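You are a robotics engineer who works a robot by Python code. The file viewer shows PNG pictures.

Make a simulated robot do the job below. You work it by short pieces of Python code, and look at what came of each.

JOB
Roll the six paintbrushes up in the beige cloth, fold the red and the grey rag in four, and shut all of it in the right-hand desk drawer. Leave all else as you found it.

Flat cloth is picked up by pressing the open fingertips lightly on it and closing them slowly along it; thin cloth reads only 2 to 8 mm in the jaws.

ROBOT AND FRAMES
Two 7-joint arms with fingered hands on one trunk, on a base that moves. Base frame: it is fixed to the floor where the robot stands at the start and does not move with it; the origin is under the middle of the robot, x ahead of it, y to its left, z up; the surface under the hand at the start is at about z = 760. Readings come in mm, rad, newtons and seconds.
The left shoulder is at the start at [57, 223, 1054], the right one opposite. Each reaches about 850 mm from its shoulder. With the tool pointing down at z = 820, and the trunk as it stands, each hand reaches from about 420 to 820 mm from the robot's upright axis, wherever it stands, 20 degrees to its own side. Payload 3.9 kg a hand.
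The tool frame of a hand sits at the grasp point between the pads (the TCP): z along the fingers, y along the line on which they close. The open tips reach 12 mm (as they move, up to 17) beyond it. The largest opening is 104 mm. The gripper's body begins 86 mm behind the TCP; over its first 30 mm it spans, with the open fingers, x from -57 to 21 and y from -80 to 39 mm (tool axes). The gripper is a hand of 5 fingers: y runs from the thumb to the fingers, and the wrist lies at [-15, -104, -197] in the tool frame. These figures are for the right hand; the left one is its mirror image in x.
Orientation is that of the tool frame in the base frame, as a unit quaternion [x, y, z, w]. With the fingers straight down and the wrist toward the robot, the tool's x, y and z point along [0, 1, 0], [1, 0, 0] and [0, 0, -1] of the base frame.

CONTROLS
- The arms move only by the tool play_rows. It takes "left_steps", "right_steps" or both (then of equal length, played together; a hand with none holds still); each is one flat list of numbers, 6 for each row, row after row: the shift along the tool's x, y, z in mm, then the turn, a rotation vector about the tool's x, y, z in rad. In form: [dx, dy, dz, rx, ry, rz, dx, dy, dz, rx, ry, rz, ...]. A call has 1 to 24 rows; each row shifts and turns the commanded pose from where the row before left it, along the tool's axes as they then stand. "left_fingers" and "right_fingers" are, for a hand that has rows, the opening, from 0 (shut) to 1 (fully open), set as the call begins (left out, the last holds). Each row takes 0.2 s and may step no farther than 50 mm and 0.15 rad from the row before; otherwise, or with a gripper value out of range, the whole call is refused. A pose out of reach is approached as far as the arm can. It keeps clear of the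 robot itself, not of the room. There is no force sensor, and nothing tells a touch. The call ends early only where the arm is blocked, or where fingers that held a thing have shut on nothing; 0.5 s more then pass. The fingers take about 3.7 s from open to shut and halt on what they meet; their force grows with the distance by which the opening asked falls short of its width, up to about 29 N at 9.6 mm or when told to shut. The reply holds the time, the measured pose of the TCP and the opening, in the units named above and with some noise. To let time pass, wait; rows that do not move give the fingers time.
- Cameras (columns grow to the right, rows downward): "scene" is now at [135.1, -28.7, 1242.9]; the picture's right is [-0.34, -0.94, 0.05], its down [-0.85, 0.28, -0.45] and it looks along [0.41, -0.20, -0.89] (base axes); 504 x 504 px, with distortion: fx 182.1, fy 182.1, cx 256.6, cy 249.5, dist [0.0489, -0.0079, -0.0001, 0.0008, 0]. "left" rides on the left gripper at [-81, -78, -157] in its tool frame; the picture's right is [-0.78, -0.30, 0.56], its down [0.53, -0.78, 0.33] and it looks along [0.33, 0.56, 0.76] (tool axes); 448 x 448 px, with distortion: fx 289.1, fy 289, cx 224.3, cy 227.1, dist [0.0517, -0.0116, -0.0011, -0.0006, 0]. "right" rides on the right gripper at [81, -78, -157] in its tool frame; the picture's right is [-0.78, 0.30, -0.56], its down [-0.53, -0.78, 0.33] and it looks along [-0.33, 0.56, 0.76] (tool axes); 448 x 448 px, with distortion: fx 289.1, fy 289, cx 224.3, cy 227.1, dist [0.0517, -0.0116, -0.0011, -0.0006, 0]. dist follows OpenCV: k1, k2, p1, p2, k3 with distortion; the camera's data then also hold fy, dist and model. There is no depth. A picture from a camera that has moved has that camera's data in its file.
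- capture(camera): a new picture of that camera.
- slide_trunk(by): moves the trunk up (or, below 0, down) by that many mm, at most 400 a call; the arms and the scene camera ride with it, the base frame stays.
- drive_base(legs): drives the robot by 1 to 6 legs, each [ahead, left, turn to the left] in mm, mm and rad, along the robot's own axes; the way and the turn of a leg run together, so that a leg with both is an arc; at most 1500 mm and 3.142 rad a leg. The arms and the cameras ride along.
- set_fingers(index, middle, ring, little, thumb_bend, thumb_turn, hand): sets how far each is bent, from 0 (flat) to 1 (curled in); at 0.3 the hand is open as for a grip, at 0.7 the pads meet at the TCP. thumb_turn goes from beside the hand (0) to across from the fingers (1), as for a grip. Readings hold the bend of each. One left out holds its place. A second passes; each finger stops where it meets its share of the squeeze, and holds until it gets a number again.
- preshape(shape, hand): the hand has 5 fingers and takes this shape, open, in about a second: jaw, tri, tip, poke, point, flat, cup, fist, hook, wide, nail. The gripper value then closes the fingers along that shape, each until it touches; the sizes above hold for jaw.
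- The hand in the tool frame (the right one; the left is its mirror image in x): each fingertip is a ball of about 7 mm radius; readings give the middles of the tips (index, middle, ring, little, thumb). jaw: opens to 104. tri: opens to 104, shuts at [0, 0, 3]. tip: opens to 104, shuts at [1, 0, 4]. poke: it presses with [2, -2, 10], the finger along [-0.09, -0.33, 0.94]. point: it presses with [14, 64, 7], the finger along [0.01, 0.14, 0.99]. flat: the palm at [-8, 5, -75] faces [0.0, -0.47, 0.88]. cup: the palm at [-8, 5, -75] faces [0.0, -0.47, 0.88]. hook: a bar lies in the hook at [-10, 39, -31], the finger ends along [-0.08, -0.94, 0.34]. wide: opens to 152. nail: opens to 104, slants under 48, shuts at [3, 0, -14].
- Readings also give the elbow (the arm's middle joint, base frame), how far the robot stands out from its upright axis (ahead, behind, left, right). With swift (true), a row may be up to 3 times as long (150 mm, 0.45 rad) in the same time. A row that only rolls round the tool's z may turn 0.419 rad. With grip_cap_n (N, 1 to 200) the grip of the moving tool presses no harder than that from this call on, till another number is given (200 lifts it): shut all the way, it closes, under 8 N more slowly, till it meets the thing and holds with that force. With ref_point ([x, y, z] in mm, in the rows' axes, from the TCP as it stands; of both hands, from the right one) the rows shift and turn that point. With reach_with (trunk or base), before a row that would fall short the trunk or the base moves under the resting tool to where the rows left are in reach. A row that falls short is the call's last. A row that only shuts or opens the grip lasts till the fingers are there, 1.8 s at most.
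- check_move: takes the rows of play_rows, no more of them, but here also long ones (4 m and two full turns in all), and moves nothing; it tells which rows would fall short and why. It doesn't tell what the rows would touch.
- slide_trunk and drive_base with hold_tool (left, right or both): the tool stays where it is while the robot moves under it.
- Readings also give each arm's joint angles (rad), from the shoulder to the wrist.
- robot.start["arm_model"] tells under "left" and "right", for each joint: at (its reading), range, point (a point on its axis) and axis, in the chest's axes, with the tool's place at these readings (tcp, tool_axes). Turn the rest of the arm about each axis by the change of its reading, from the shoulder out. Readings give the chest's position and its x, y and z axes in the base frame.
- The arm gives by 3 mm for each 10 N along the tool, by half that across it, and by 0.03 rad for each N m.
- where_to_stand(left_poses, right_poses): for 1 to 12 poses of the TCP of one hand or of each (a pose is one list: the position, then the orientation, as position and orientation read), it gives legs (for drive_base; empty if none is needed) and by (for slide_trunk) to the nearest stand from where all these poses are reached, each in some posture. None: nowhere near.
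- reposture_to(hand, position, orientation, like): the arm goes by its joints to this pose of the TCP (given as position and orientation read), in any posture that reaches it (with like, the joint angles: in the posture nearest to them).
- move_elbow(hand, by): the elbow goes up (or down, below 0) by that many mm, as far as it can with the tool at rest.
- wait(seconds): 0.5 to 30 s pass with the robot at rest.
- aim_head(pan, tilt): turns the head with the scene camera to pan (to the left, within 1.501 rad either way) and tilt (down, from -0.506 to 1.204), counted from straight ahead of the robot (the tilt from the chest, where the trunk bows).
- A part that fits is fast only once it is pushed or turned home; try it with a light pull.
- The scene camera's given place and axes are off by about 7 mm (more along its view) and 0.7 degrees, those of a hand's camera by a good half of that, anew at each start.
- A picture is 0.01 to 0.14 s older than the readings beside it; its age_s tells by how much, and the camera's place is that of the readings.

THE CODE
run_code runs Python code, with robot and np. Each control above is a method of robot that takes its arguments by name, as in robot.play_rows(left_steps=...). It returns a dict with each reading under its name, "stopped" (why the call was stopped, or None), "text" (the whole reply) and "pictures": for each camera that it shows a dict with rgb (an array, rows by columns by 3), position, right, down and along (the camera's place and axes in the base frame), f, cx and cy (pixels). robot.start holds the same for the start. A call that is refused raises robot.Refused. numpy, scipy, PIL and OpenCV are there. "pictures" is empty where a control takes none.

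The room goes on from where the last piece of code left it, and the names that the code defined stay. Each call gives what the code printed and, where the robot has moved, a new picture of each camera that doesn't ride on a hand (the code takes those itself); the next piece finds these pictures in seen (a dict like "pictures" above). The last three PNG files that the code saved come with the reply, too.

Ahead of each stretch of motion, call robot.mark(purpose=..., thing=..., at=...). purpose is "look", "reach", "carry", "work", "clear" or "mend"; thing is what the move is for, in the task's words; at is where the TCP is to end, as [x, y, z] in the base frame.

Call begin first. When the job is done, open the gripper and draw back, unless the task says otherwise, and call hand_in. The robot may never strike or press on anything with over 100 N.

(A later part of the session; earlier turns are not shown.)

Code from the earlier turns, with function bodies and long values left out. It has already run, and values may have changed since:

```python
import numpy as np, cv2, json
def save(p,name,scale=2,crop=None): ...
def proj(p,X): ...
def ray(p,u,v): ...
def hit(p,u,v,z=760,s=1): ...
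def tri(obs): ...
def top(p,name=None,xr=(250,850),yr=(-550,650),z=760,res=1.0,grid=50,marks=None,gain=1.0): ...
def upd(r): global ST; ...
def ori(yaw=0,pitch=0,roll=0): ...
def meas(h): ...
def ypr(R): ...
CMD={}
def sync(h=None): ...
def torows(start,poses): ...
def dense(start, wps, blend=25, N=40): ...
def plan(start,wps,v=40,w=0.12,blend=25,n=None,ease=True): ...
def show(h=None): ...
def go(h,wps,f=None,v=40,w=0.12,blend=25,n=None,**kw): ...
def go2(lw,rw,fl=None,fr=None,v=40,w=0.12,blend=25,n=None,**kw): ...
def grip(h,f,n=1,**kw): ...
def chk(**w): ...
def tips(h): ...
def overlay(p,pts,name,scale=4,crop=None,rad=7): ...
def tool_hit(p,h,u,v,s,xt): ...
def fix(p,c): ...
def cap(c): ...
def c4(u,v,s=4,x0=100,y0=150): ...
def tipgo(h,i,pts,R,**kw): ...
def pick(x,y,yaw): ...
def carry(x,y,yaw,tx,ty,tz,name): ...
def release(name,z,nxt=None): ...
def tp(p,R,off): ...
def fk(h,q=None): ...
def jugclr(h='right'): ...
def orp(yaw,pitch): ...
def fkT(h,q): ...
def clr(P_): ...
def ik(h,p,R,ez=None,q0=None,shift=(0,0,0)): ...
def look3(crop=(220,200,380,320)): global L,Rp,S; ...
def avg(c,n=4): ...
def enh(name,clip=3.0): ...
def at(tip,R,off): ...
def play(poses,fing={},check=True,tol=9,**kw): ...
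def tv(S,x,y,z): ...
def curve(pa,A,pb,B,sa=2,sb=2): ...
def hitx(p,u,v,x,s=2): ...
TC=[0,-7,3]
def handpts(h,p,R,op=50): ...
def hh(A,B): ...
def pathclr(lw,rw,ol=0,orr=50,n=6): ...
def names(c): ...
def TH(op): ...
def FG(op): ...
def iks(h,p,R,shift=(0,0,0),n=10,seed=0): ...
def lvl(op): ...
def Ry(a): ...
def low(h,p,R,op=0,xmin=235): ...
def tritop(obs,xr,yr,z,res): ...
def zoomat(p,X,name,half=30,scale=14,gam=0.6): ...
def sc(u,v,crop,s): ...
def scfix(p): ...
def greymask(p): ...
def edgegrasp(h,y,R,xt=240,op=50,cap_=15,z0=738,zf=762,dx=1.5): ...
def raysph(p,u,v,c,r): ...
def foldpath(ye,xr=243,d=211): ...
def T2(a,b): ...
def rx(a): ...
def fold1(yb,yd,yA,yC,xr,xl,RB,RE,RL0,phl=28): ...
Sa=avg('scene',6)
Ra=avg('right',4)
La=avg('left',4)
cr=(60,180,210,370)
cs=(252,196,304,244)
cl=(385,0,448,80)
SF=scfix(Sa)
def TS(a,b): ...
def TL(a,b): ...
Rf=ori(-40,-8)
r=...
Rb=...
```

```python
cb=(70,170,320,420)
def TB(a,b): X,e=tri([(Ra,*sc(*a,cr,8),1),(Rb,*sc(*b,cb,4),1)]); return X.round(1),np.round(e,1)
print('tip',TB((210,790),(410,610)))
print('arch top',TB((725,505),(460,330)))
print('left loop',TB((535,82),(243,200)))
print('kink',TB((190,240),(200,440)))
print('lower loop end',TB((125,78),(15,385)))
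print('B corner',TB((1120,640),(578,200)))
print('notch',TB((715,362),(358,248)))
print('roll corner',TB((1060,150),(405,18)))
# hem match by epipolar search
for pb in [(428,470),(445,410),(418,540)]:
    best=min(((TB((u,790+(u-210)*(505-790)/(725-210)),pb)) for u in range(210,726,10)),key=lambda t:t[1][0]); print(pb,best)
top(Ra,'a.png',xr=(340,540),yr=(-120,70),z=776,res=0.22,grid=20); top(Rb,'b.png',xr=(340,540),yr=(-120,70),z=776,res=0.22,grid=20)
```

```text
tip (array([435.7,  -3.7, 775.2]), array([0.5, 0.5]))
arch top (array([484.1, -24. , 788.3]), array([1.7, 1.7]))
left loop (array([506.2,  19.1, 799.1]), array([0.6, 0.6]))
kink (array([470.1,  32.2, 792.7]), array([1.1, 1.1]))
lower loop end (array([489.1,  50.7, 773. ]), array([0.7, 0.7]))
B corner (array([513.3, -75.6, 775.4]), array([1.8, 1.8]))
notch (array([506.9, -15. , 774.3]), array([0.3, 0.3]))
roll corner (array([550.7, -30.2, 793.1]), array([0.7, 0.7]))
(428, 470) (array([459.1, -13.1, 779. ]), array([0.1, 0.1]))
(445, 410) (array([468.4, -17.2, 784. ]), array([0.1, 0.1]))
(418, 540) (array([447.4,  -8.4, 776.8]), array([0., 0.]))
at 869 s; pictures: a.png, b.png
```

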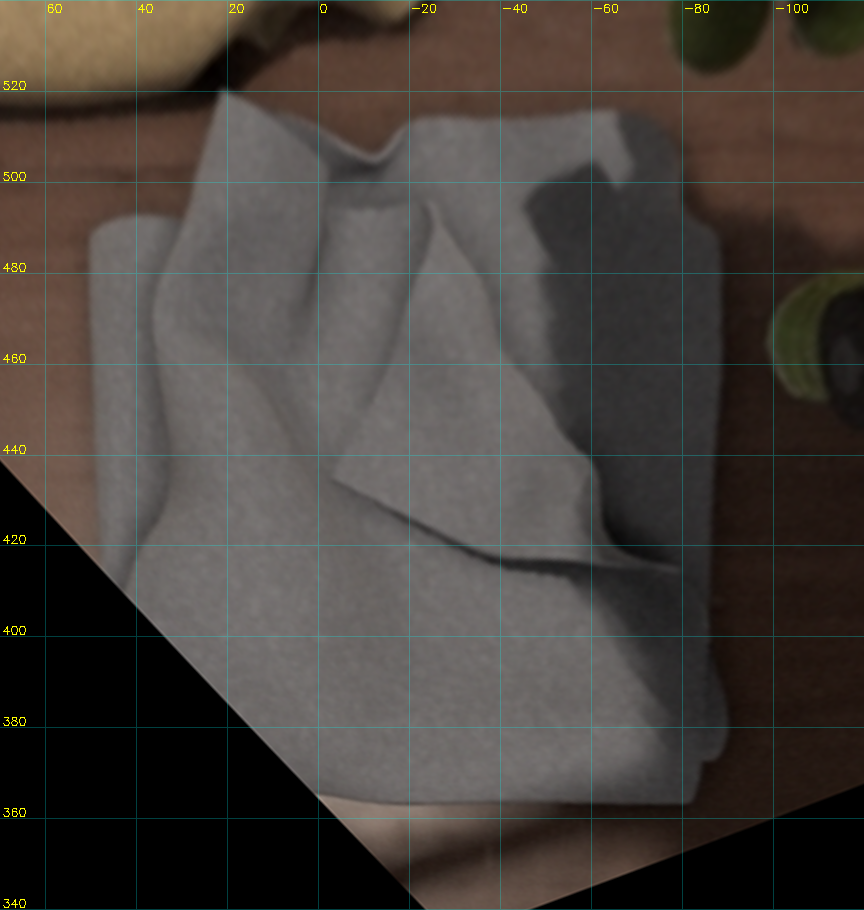

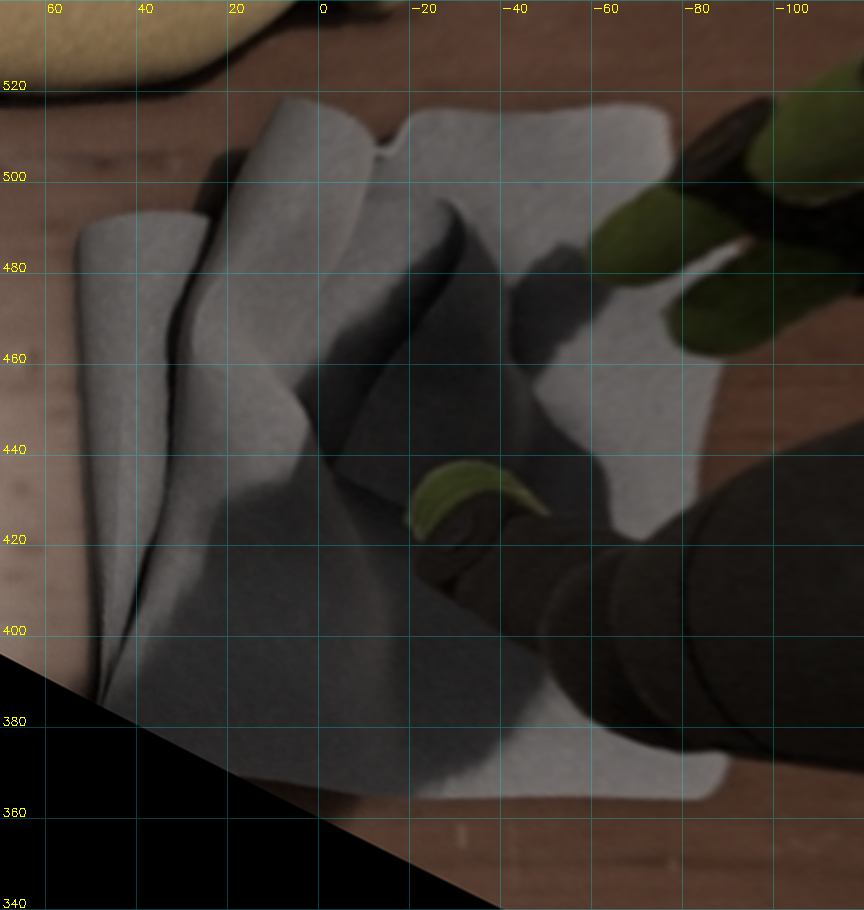

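```python
Rg=ori(5,-35); o=33
W=[at([405,-42,800],ori(-5,-30),TH(o)),at([402,-47,774.5],Rg,TH(o)),at([424,-44,774.5],Rg,TH(o))]
r=chk(right=W+[at([431,-22,778],Rg,TH(o)),(np.array([460,-50,822.]),ori(-15,-12)),(np.array([485,-77,785.]),ori(-30,5))])
print([low('right',p,R,o) for p,R in W])
if 'fall short' not in r['text']:
    robot.mark(purpose='mend',thing='dog-eared corner of the grey rag',at=[float(v) for v in W[-1][0].round()])
    go('right',W,v=[25,10,7],blend=4)
    show('right'); print(tips('right'))
    Rb=avg('right',4)
    save(Rb,'a.png',4,(70,170,320,420)); enh('a.png')
```

```text
every row is in reach
right fingertips at the last pose, as now bent (base frame): [[510.0, -80.0, 779.0], [501.0, -96.0, 779.0], [471.0, -97.0, 840.0], [465.0, -107.0, 848.0], [464.0, -64.0, 784.0]]
[np.float64(793.0), np.float64(767.5), np.float64(767.5)]
right [441.  -42.4 790.5] [  4.8 -35.   -0.1] err [-0.5  0.1  0.1] open 33.4 elbow [162.0, -352.0, 982.0] q [ 1.57  0.34 -1.83  1.64  0.03 -1.21  1.78]
[[460.8 -32.4 800.6]
 [463.1 -49.8 800.2]
 [405.9 -70.6 831.4]
 [401.9 -80.8 837.2]
 [422.  -43.3 774.2]]
at 872 s; pictures: scene, a.png
```

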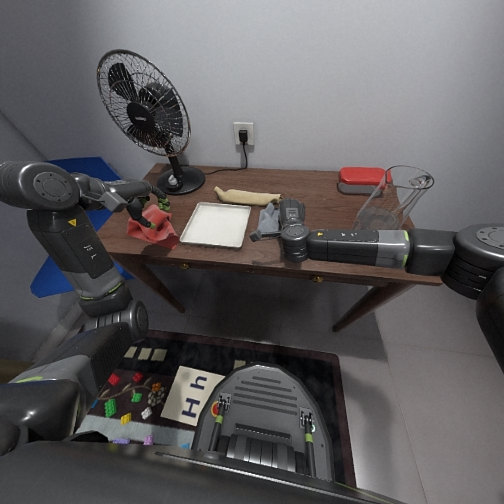

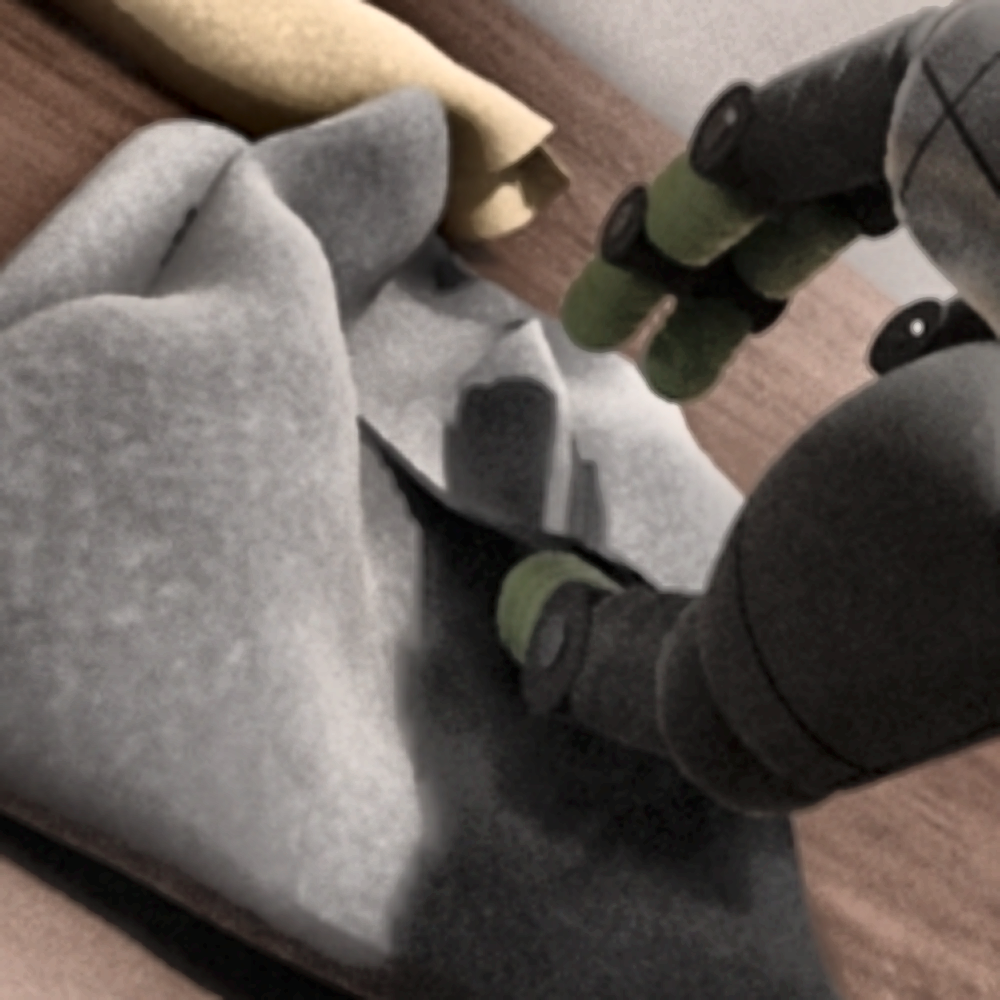

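```python
Sb=avg('scene',4); Lb=avg('left',4)
for z in (774,778,782,786): print(z,[hit(Rb,*sc(u,v,cb,4),z).round().tolist() for u,v in [(358,415),(455,505),(560,540),(640,580),(535,322)]])
save(Rb,'a.png',10,(150,255,250,345)); enh('a.png',4)
save(Lb,'b.png',10,(370,0,448,90)); enh('b.png')
```

```text
774 [[441.0, -4.0, 774.0], [434.0, -24.0, 774.0], [442.0, -45.0, 774.0], [445.0, -62.0, 774.0], [508.0, -35.0, 774.0]]
778 [[435.0, -3.0, 778.0], [429.0, -22.0, 778.0], [436.0, -42.0, 778.0], [438.0, -59.0, 778.0], [499.0, -32.0, 778.0]]
782 [[429.0, -2.0, 782.0], [423.0, -20.0, 782.0], [430.0, -39.0, 782.0], [432.0, -55.0, 782.0], [490.0, -30.0, 782.0]]
786 [[423.0, -1.0, 786.0], [417.0, -18.0, 786.0], [423.0, -36.0, 786.0], [426.0, -52.0, 786.0], [482.0, -27.0, 786.0]]
at 872 s; pictures: a.png, b.png
```

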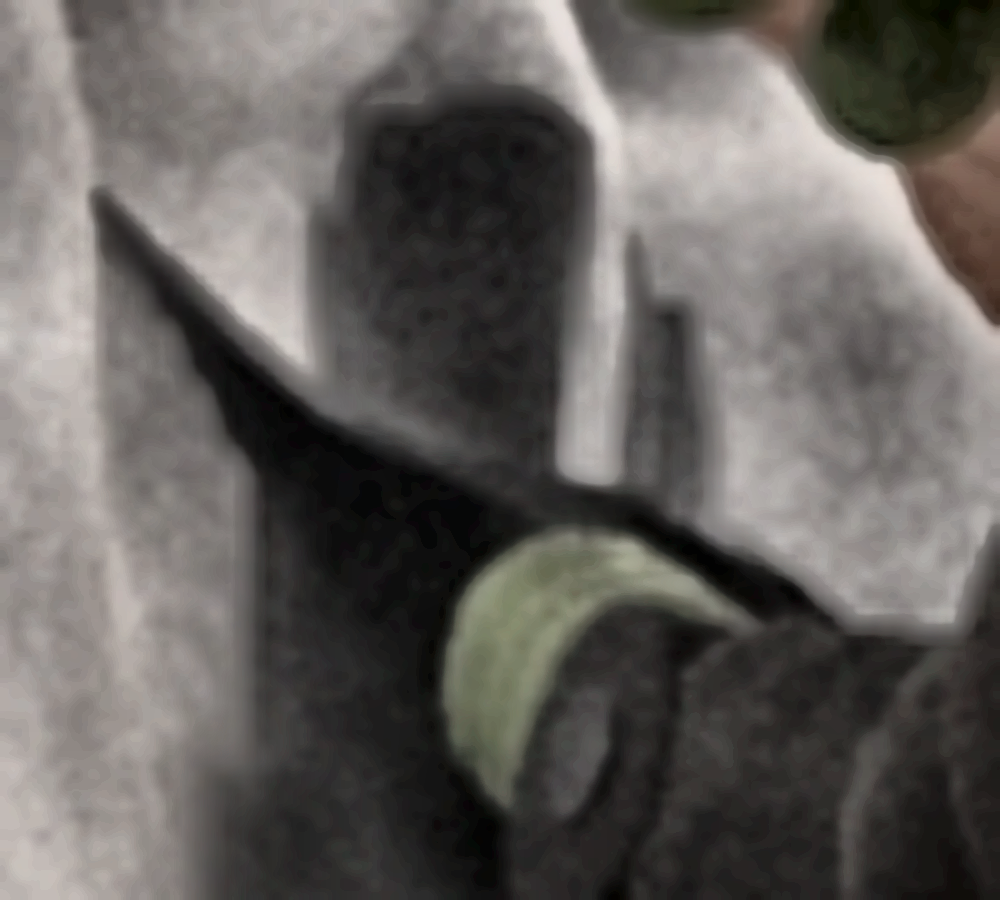

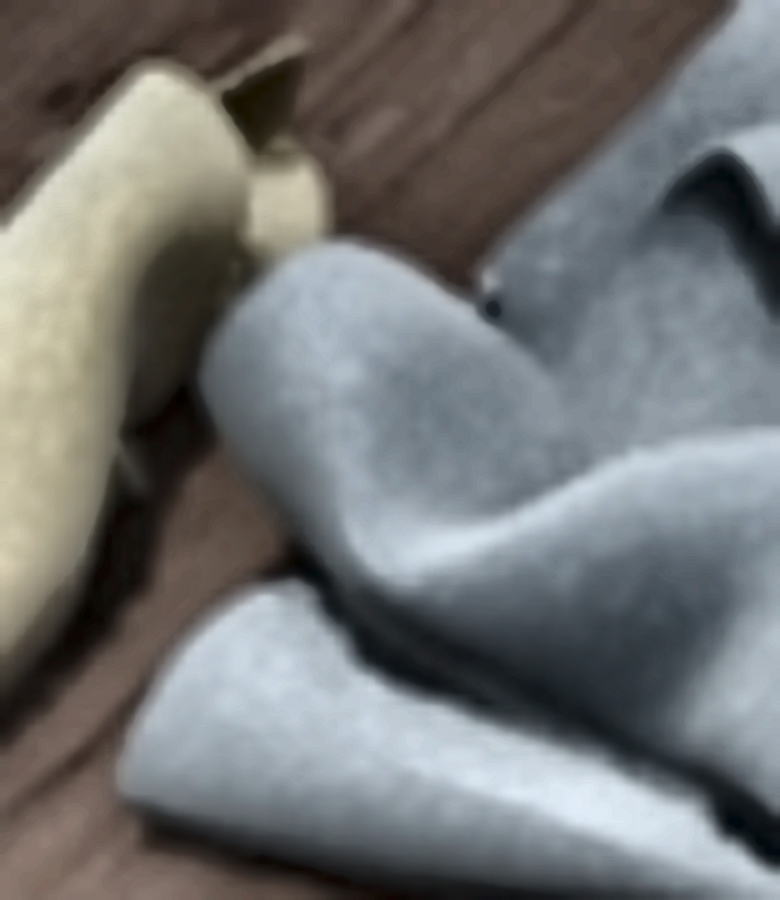

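```python
go('right',[at([433,-36,777],Rg,TH(o)),at([440,-23,780],Rg,TH(o))],v=7,blend=5)
Rb=avg('right',3); save(Rb,'a.png',6,(110,220,280,380)); enh('a.png')
p0=CMD['right'][0]; p1=at([441,-22,783],Rg,TC)[0]; n=5
play({'right':[(p0+(p1-p0)*min(1,(i+1)/n),Rg) for i in range(n+3)]},{'right':0},grip_cap_n=12)
T=tips('right'); show('right'); print(T, np.linalg.norm(T[:2]-T[4],axis=1))
Rb=avg('right',3); save(Rb,'b.png',6,(110,220,280,380)); enh('b.png')
```

```text
right [444.6 -21.5 789.1] [  4.8 -35.   -0.1] err [-0.4  0.2 -0.4] open 0.0 elbow [167.0, -331.0, 979.0] q [ 1.56  0.27 -1.83  1.58  0.04 -1.21  1.78]
[[444.9 -13.3 785.9]
 [451.6 -29.9 787.5]
 [404.9 -49.7 836.9]
 [402.7 -61.6 841.7]
 [443.  -23.4 783. ]] [10.67848304 11.68160948]
at 876 s; pictures: scene, a.png, b.png
```

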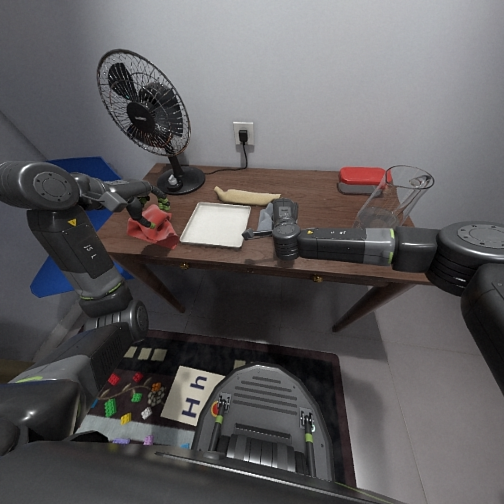

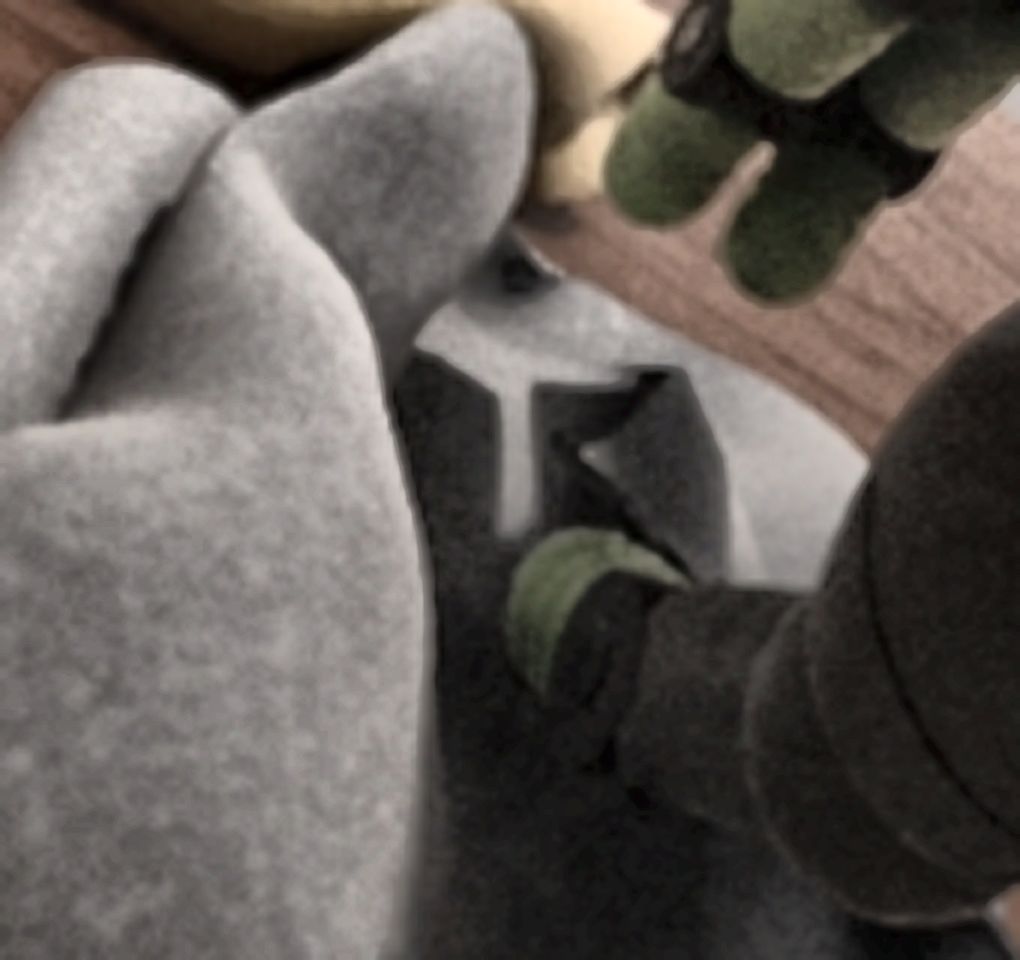

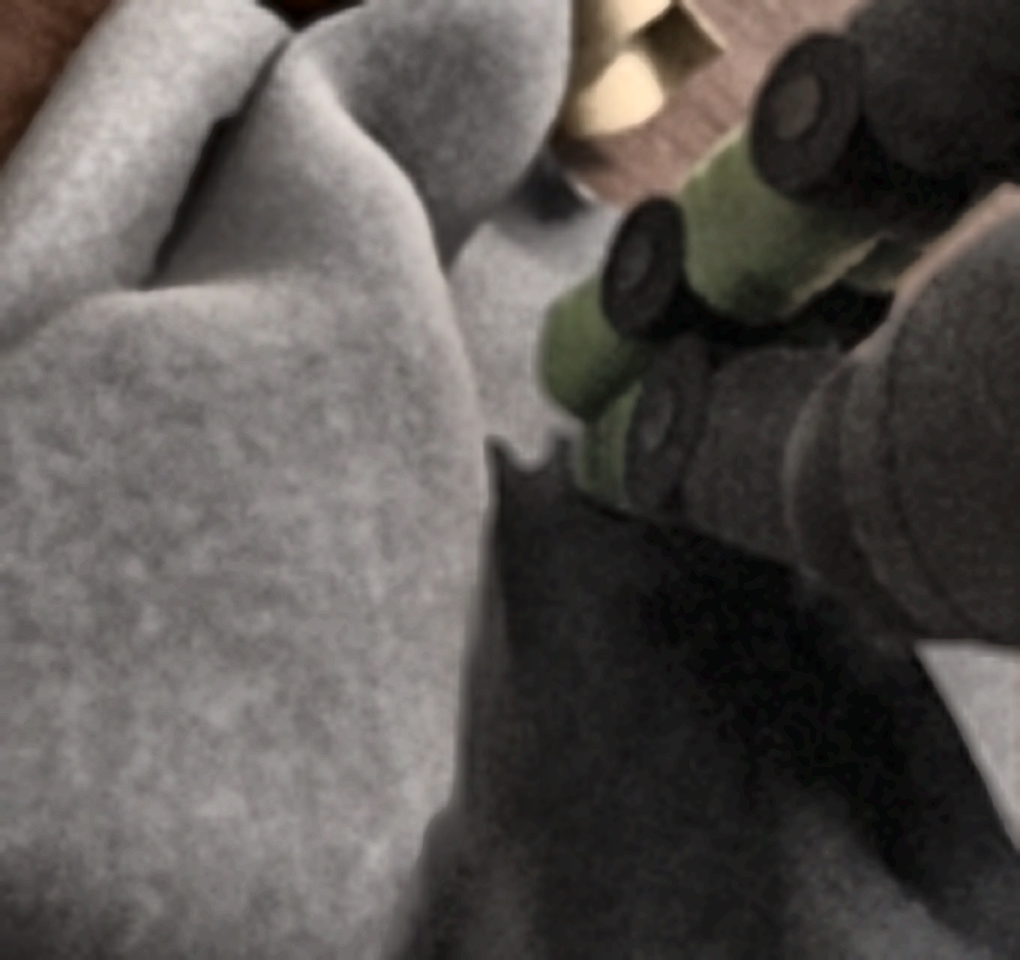

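```python
Rc=dict(Rb)
# camera of the earlier picture (before closing)
pa,Ra_=at([440,-23,780],Rg,TH(o))
Rc['position']=Rb['position']+(pa-CMD['right'][0])
c2=(110,220,280,380)
for z in (772,776,780,784): print(z,[hit(Rc,*sc(u,v,c2,6),z).round().tolist() for u,v in [(582,452),(680,368),(690,575),(730,470),(865,460)]])
Sb=avg('scene',6); Lb=avg('left',4)
save(Sb,'a.png',16,(252,190,312,246)); save(Lb,'b.png',10,(370,0,448,90)); enh('b.png')
```

```text
772 [[477.0, -25.0, 772.0], [510.0, -41.0, 772.0], [467.0, -42.0, 772.0], [494.0, -50.0, 772.0], [519.0, -78.0, 772.0]]
776 [[471.0, -23.0, 776.0], [503.0, -38.0, 776.0], [461.0, -39.0, 776.0], [487.0, -46.0, 776.0], [511.0, -73.0, 776.0]]
780 [[465.0, -20.0, 780.0], [495.0, -35.0, 780.0], [455.0, -36.0, 780.0], [480.0, -43.0, 780.0], [503.0, -68.0, 780.0]]
784 [[458.0, -17.0, 784.0], [487.0, -31.0, 784.0], [449.0, -32.0, 784.0], [473.0, -39.0, 784.0], [495.0, -64.0, 784.0]]
at 876 s; pictures: a.png, b.png
```

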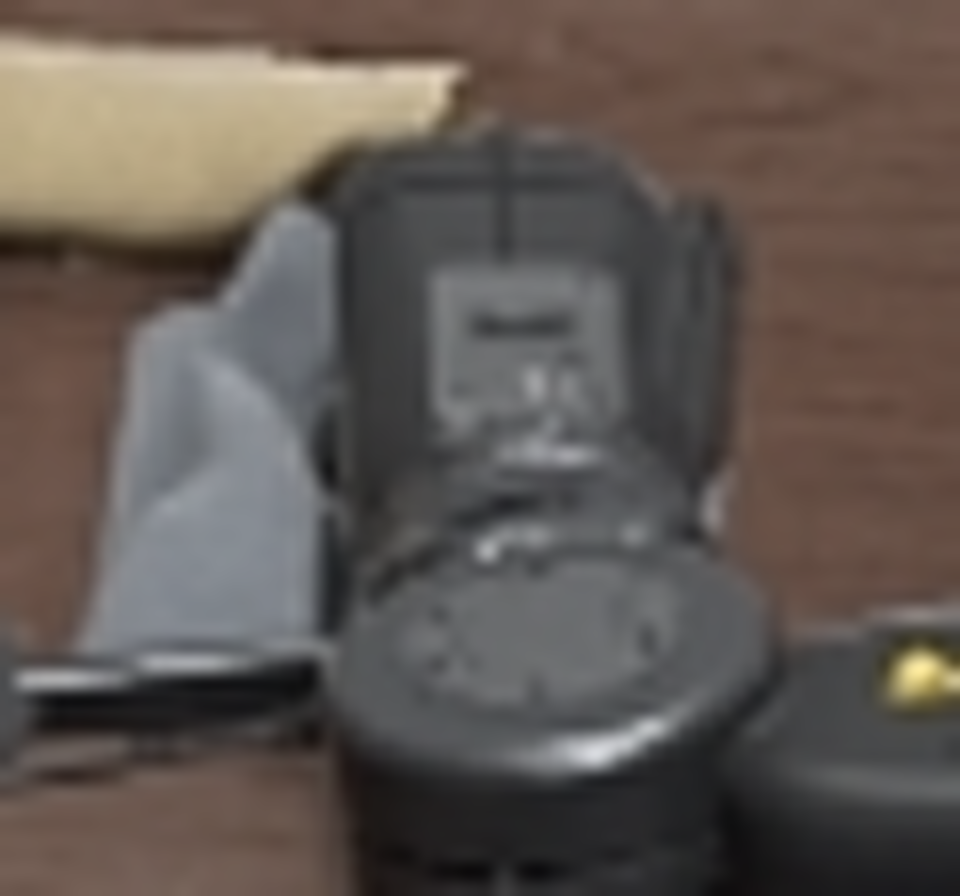

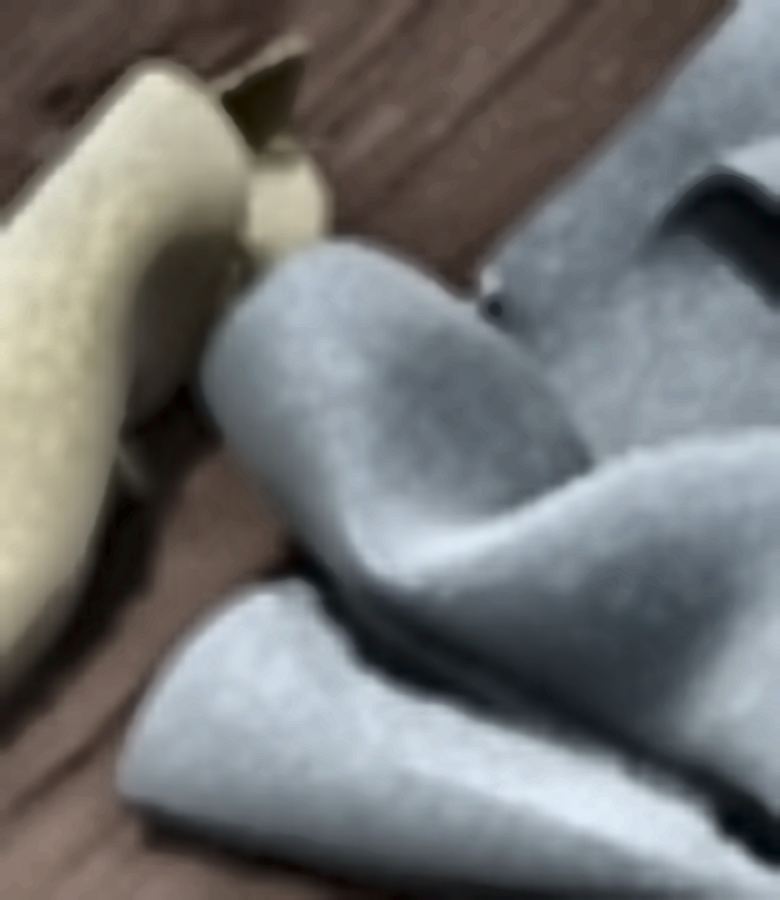

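```python
W=[(np.array([444,-21,783.]),ori(0,-30)),(np.array([463,-42,781.]),ori(-15,-20)),(np.array([480,-64,780.]),ori(-25,-14))]
r=chk(right=W+[(np.array([497,-86,779.]),ori(-28,-10))])
print([low('right',p,R,0) for p,R in W])
if 'fall short' not in r['text']:
    robot.mark(purpose='mend',thing='sweep the dog-eared corner of the grey rag flat',at=[480,-64,780])
    go('right',W,v=8,w=0.08,blend=5)
    show('right'); print(tips('right'))
    Rb=avg('right',4); Sb=avg('scene',6); Lb=avg('left',4)
    save(Rb,'a.png',3,(0,150,330,448)); enh('a.png'); save(Sb,'b.png',16,(252,190,312,246)); save(Lb,'c.png',10,(370,0,448,90)); enh('c.png')
```

```text
every row is in reach
right fingertips at the last pose, as now bent (base frame): [[500.0, -79.0, 776.0], [497.0, -96.0, 775.0], [470.0, -100.0, 840.0], [463.0, -109.0, 846.0], [493.0, -85.0, 774.0]]
[np.float64(769.9), np.float64(768.8), np.float64(768.4)]
right [479.7 -63.5 779.8] [-25.  -14.2   0.1] err [-0.3  0.5 -0.2] open 0.0 elbow [175.0, -269.0, 984.0] q [ 1.57  0.08 -1.62  1.14  0.53 -1.44  1.64]
[[483.8 -56.8 776.5]
 [480.7 -73.8 776.1]
 [450.3 -77.  841.8]
 [444.1 -86.8 847.5]
 [475.4 -63.5 774.7]]
at 879 s; pictures: scene, a.png, b.png, c.png
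```

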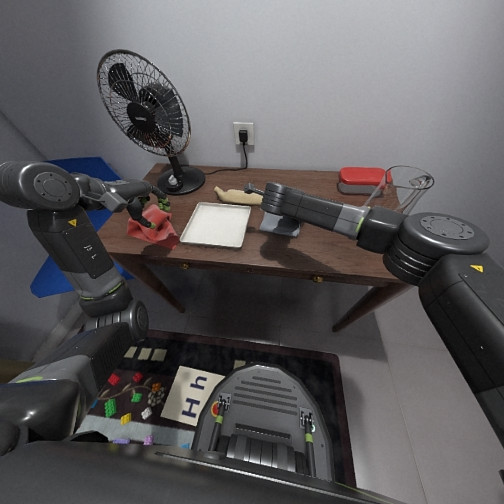

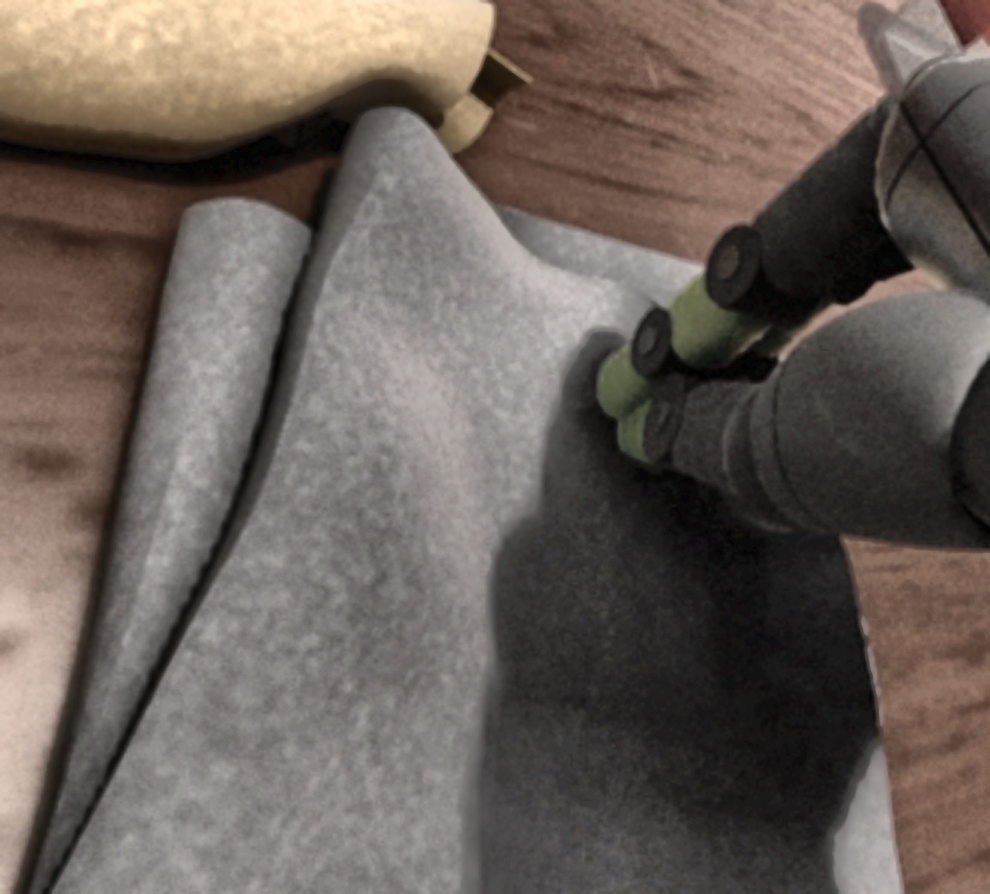

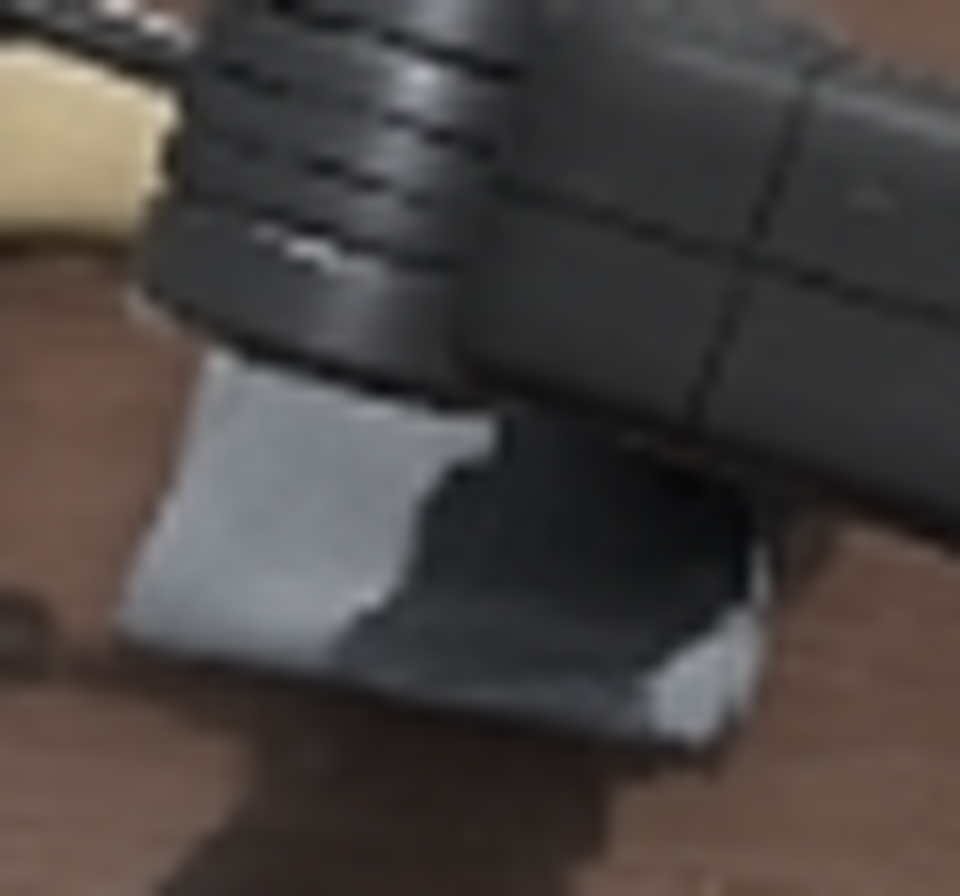

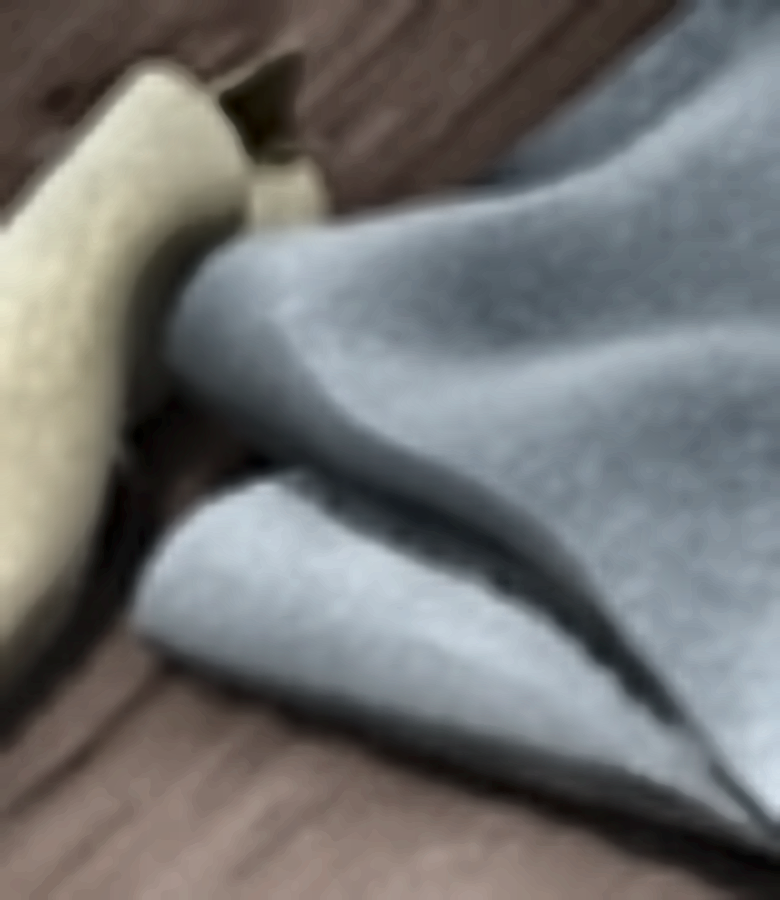

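```python
robot.mark(purpose='clear',thing='grey rag',at=[440,-100,860])
go('right',[(np.array([490,-78,785.]),ori(-26,-12)),(np.array([492,-92,815.]),ori(-20,-10)),(np.array([440,-100,860.]),ori(0,-5))],v=[8,18,28],blend=8)
show('right'); print(jugclr())
Sa=avg('scene',6); Ra=avg('right',4)
top(Ra,'a.png',xr=(340,560),yr=(-140,70),z=772,res=0.25,grid=20,gain=1.2)
save(Ra,'b.png',2); save(Sa,'c.png',16,(252,190,312,246))
```

```text
right [440.4 -99.5 860. ] [ 0.2 -5.  -0. ] err [0.4 0.5 0. ] open 0.0 elbow [160.0, -375.0, 1031.0] q [ 1.7   0.41 -1.5   1.51  0.86 -1.29  1.18]
(84, array([ 255., -246., 1034.]))
at 881 s; pictures: scene, a.png, b.png, c.png
```

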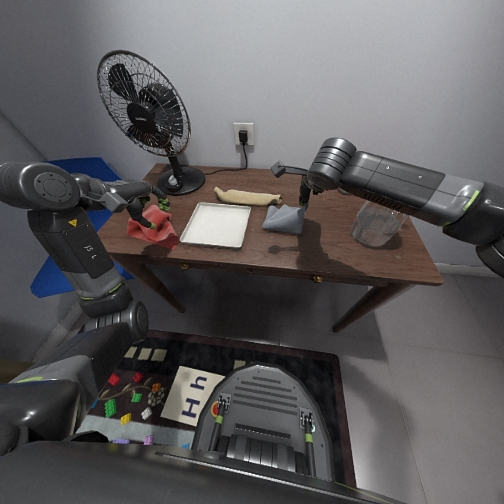

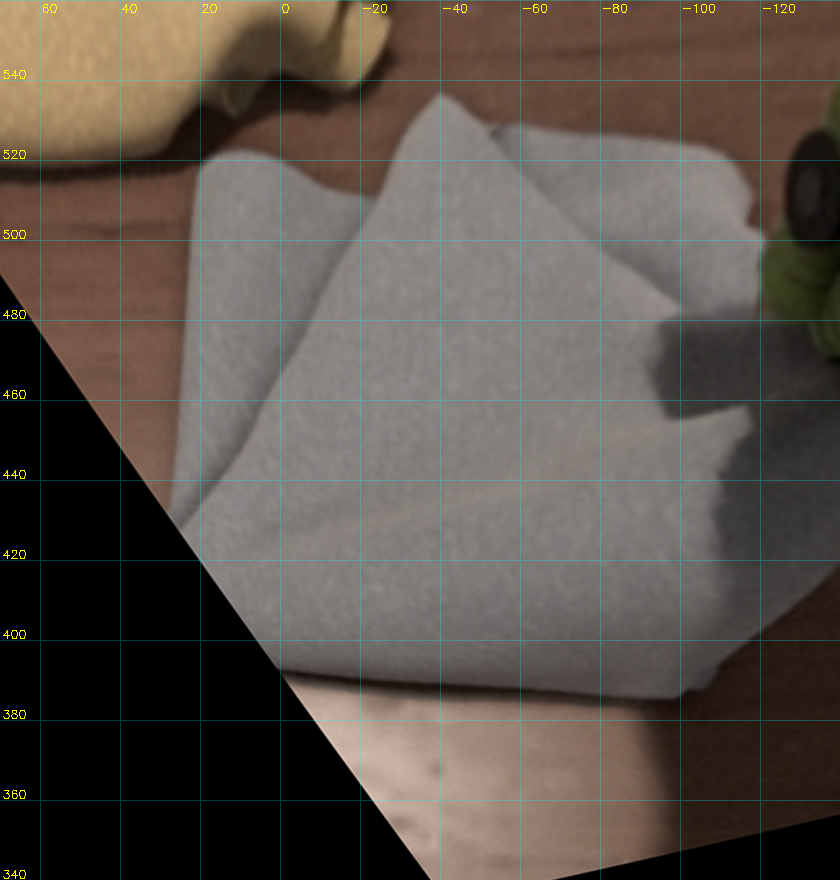

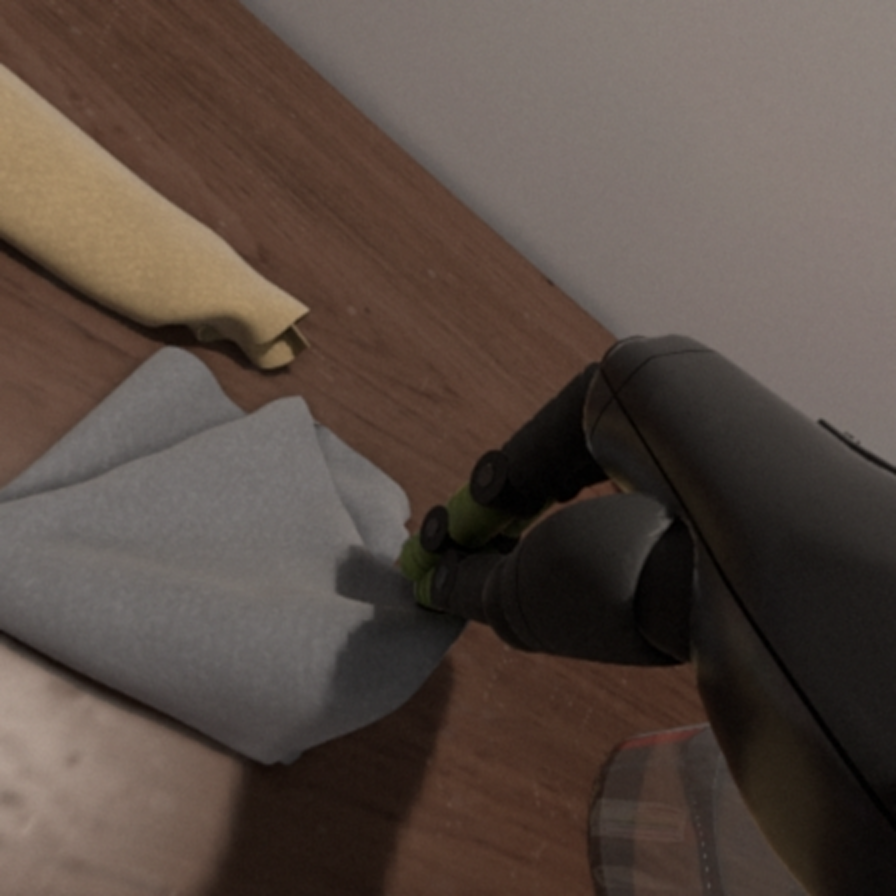

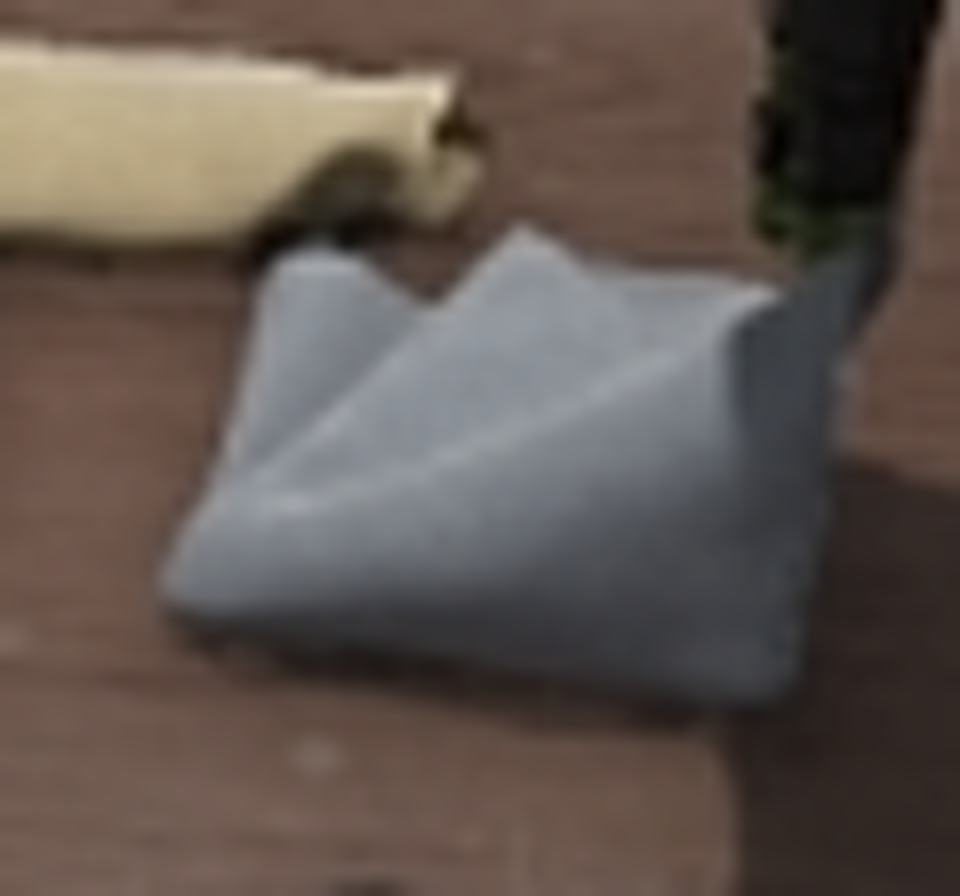

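```python
W=[(np.array([482,-92,828.]),ori(-15,-3)),(np.array([506,-98,797.]),ori(-25,0)),(np.array([512,-104,785.]),ori(-28,0))]
r=chk(right=W)
if 'fall short' not in r['text']:
    robot.mark(purpose='mend',thing='lay the top corner of the grey rag on the others',at=[512,-104,785])
    go('right',W,v=[16,12,8],blend=10)
    show('right'); print(jugclr())
    Sa=avg('scene',6); Ra=avg('right',4)
    top(Ra,'a.png',xr=(340,560),yr=(-140,70),z=772,res=0.25,grid=20,gain=1.2)
    save(Ra,'b.png',2); save(Sa,'c.png',16,(252,190,312,246))
```

```text
every row is in reach
right fingertips at the last pose, as now bent (base frame): [[515.0, -96.0, 782.0], [512.0, -114.0, 780.0], [496.0, -124.0, 851.0], [490.0, -134.0, 856.0], [508.0, -104.0, 781.0]]
right [ 512.4 -103.8  785.2] [-27.7   0.1  -0.1] err [0.4 0.2 0.2] open 0.0 elbow [178.0, -262.0, 999.0] q [ 1.6   0.06 -1.5   0.82  0.8  -1.33  1.34]
(78, array([ 295., -182.,  985.]))
at 883 s; pictures: scene, a.png, b.png, c.png
```

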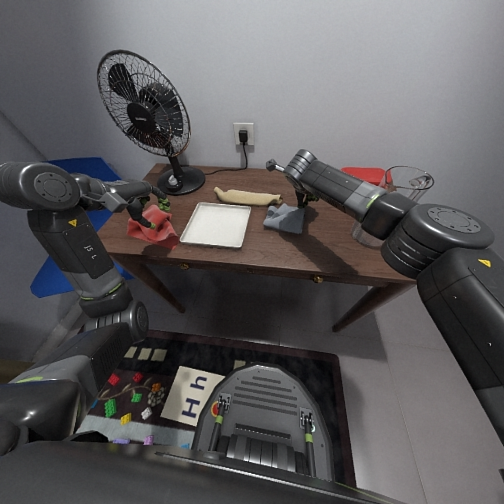

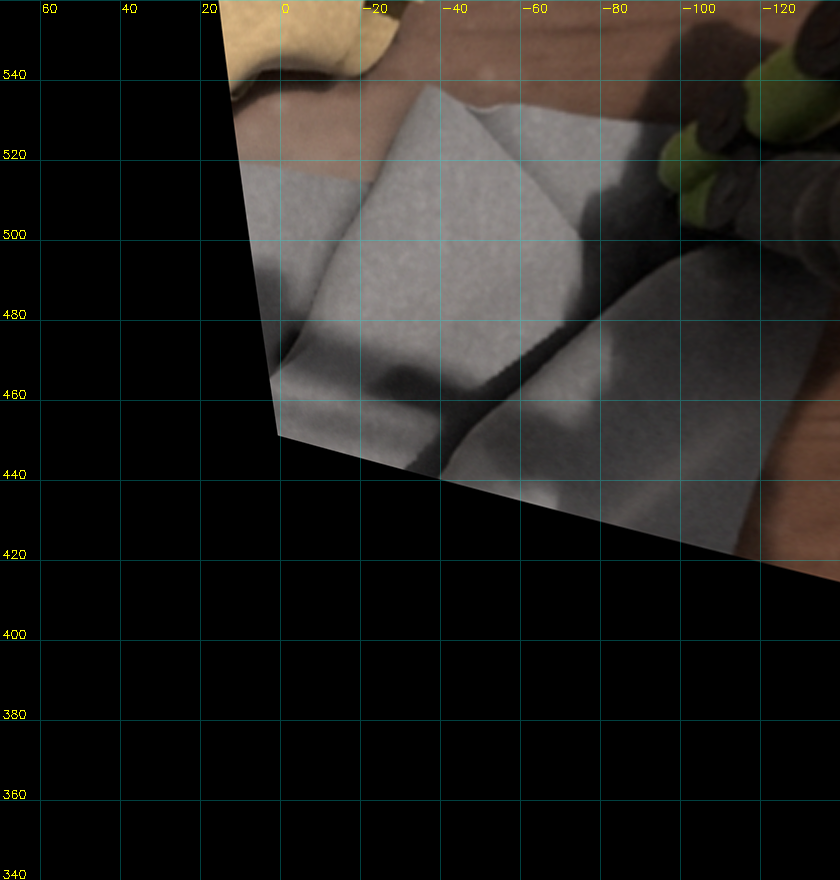

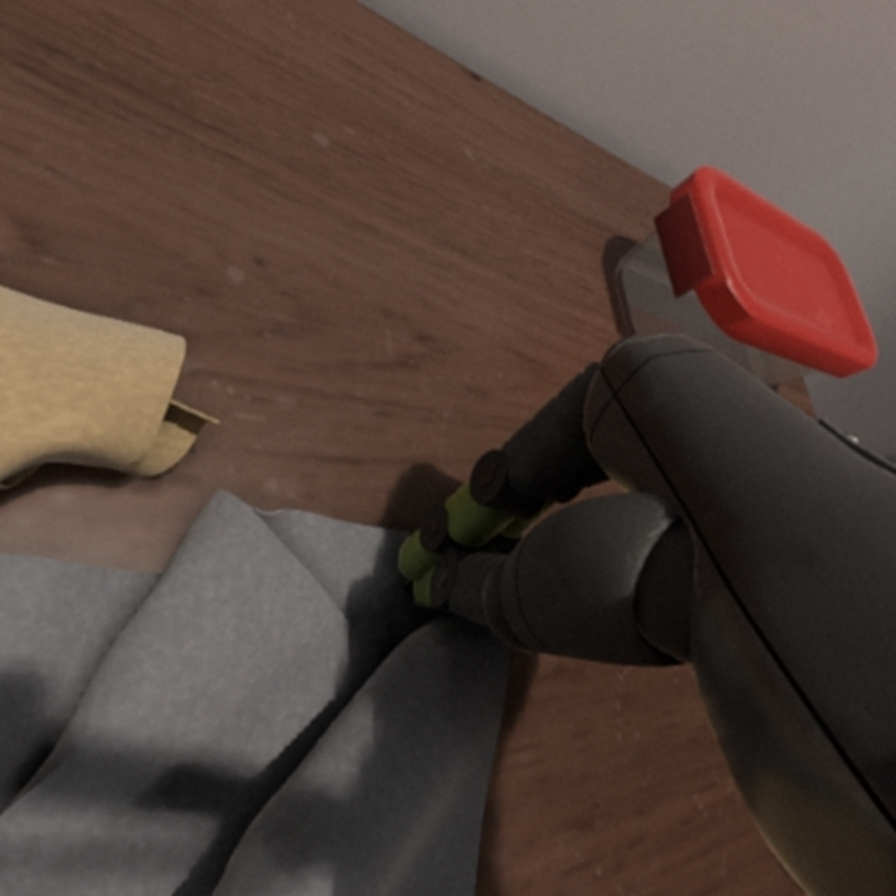

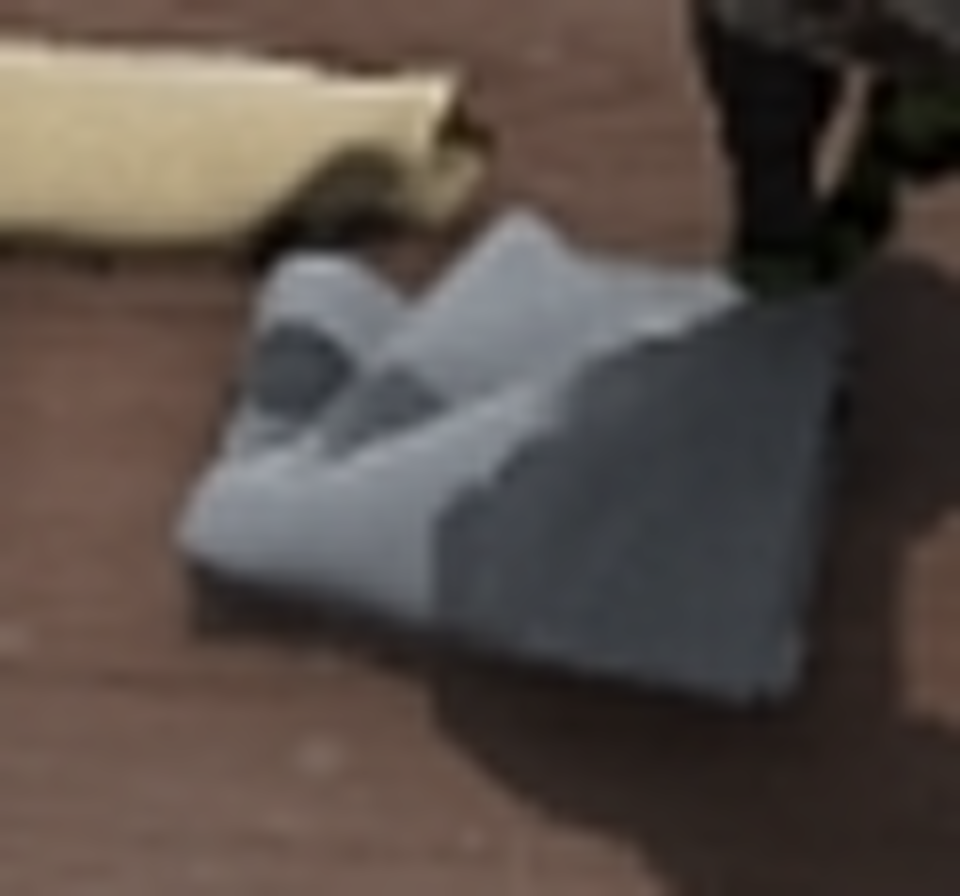

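```python
robot.mark(purpose='clear',thing='top corner of the grey rag',at=[470,-80,865])
play({'right':[(np.array([514,-107,784.]),CMD['right'][1])]*4},{'right':0.25})
go('right',[(np.array([516,-110,812.]),ori(-26,0)),(np.array([470,-85,865.]),ori(5,-3))],v=[16,28],blend=12)
show('right'); print(jugclr())
Sa=avg('scene',6); Ra=avg('right',4)
top(Ra,'a.png',xr=(340,560),yr=(-140,70),z=772,res=0.25,grid=20,gain=1.2)
save(Ra,'b.png',2); save(Sa,'c.png',16,(252,190,312,246))
```

```text
right [469.8 -84.  865.5] [ 5.  -3.  -0.2] err [-0.2  1.   0.5] open 27.0 elbow [169.0, -348.0, 1033.0] q [ 1.71  0.33 -1.48  1.31  0.95 -1.22  0.98]
(75, array([ 277., -230., 1039.]))
at 887 s; pictures: scene, a.png, b.png, c.png
```

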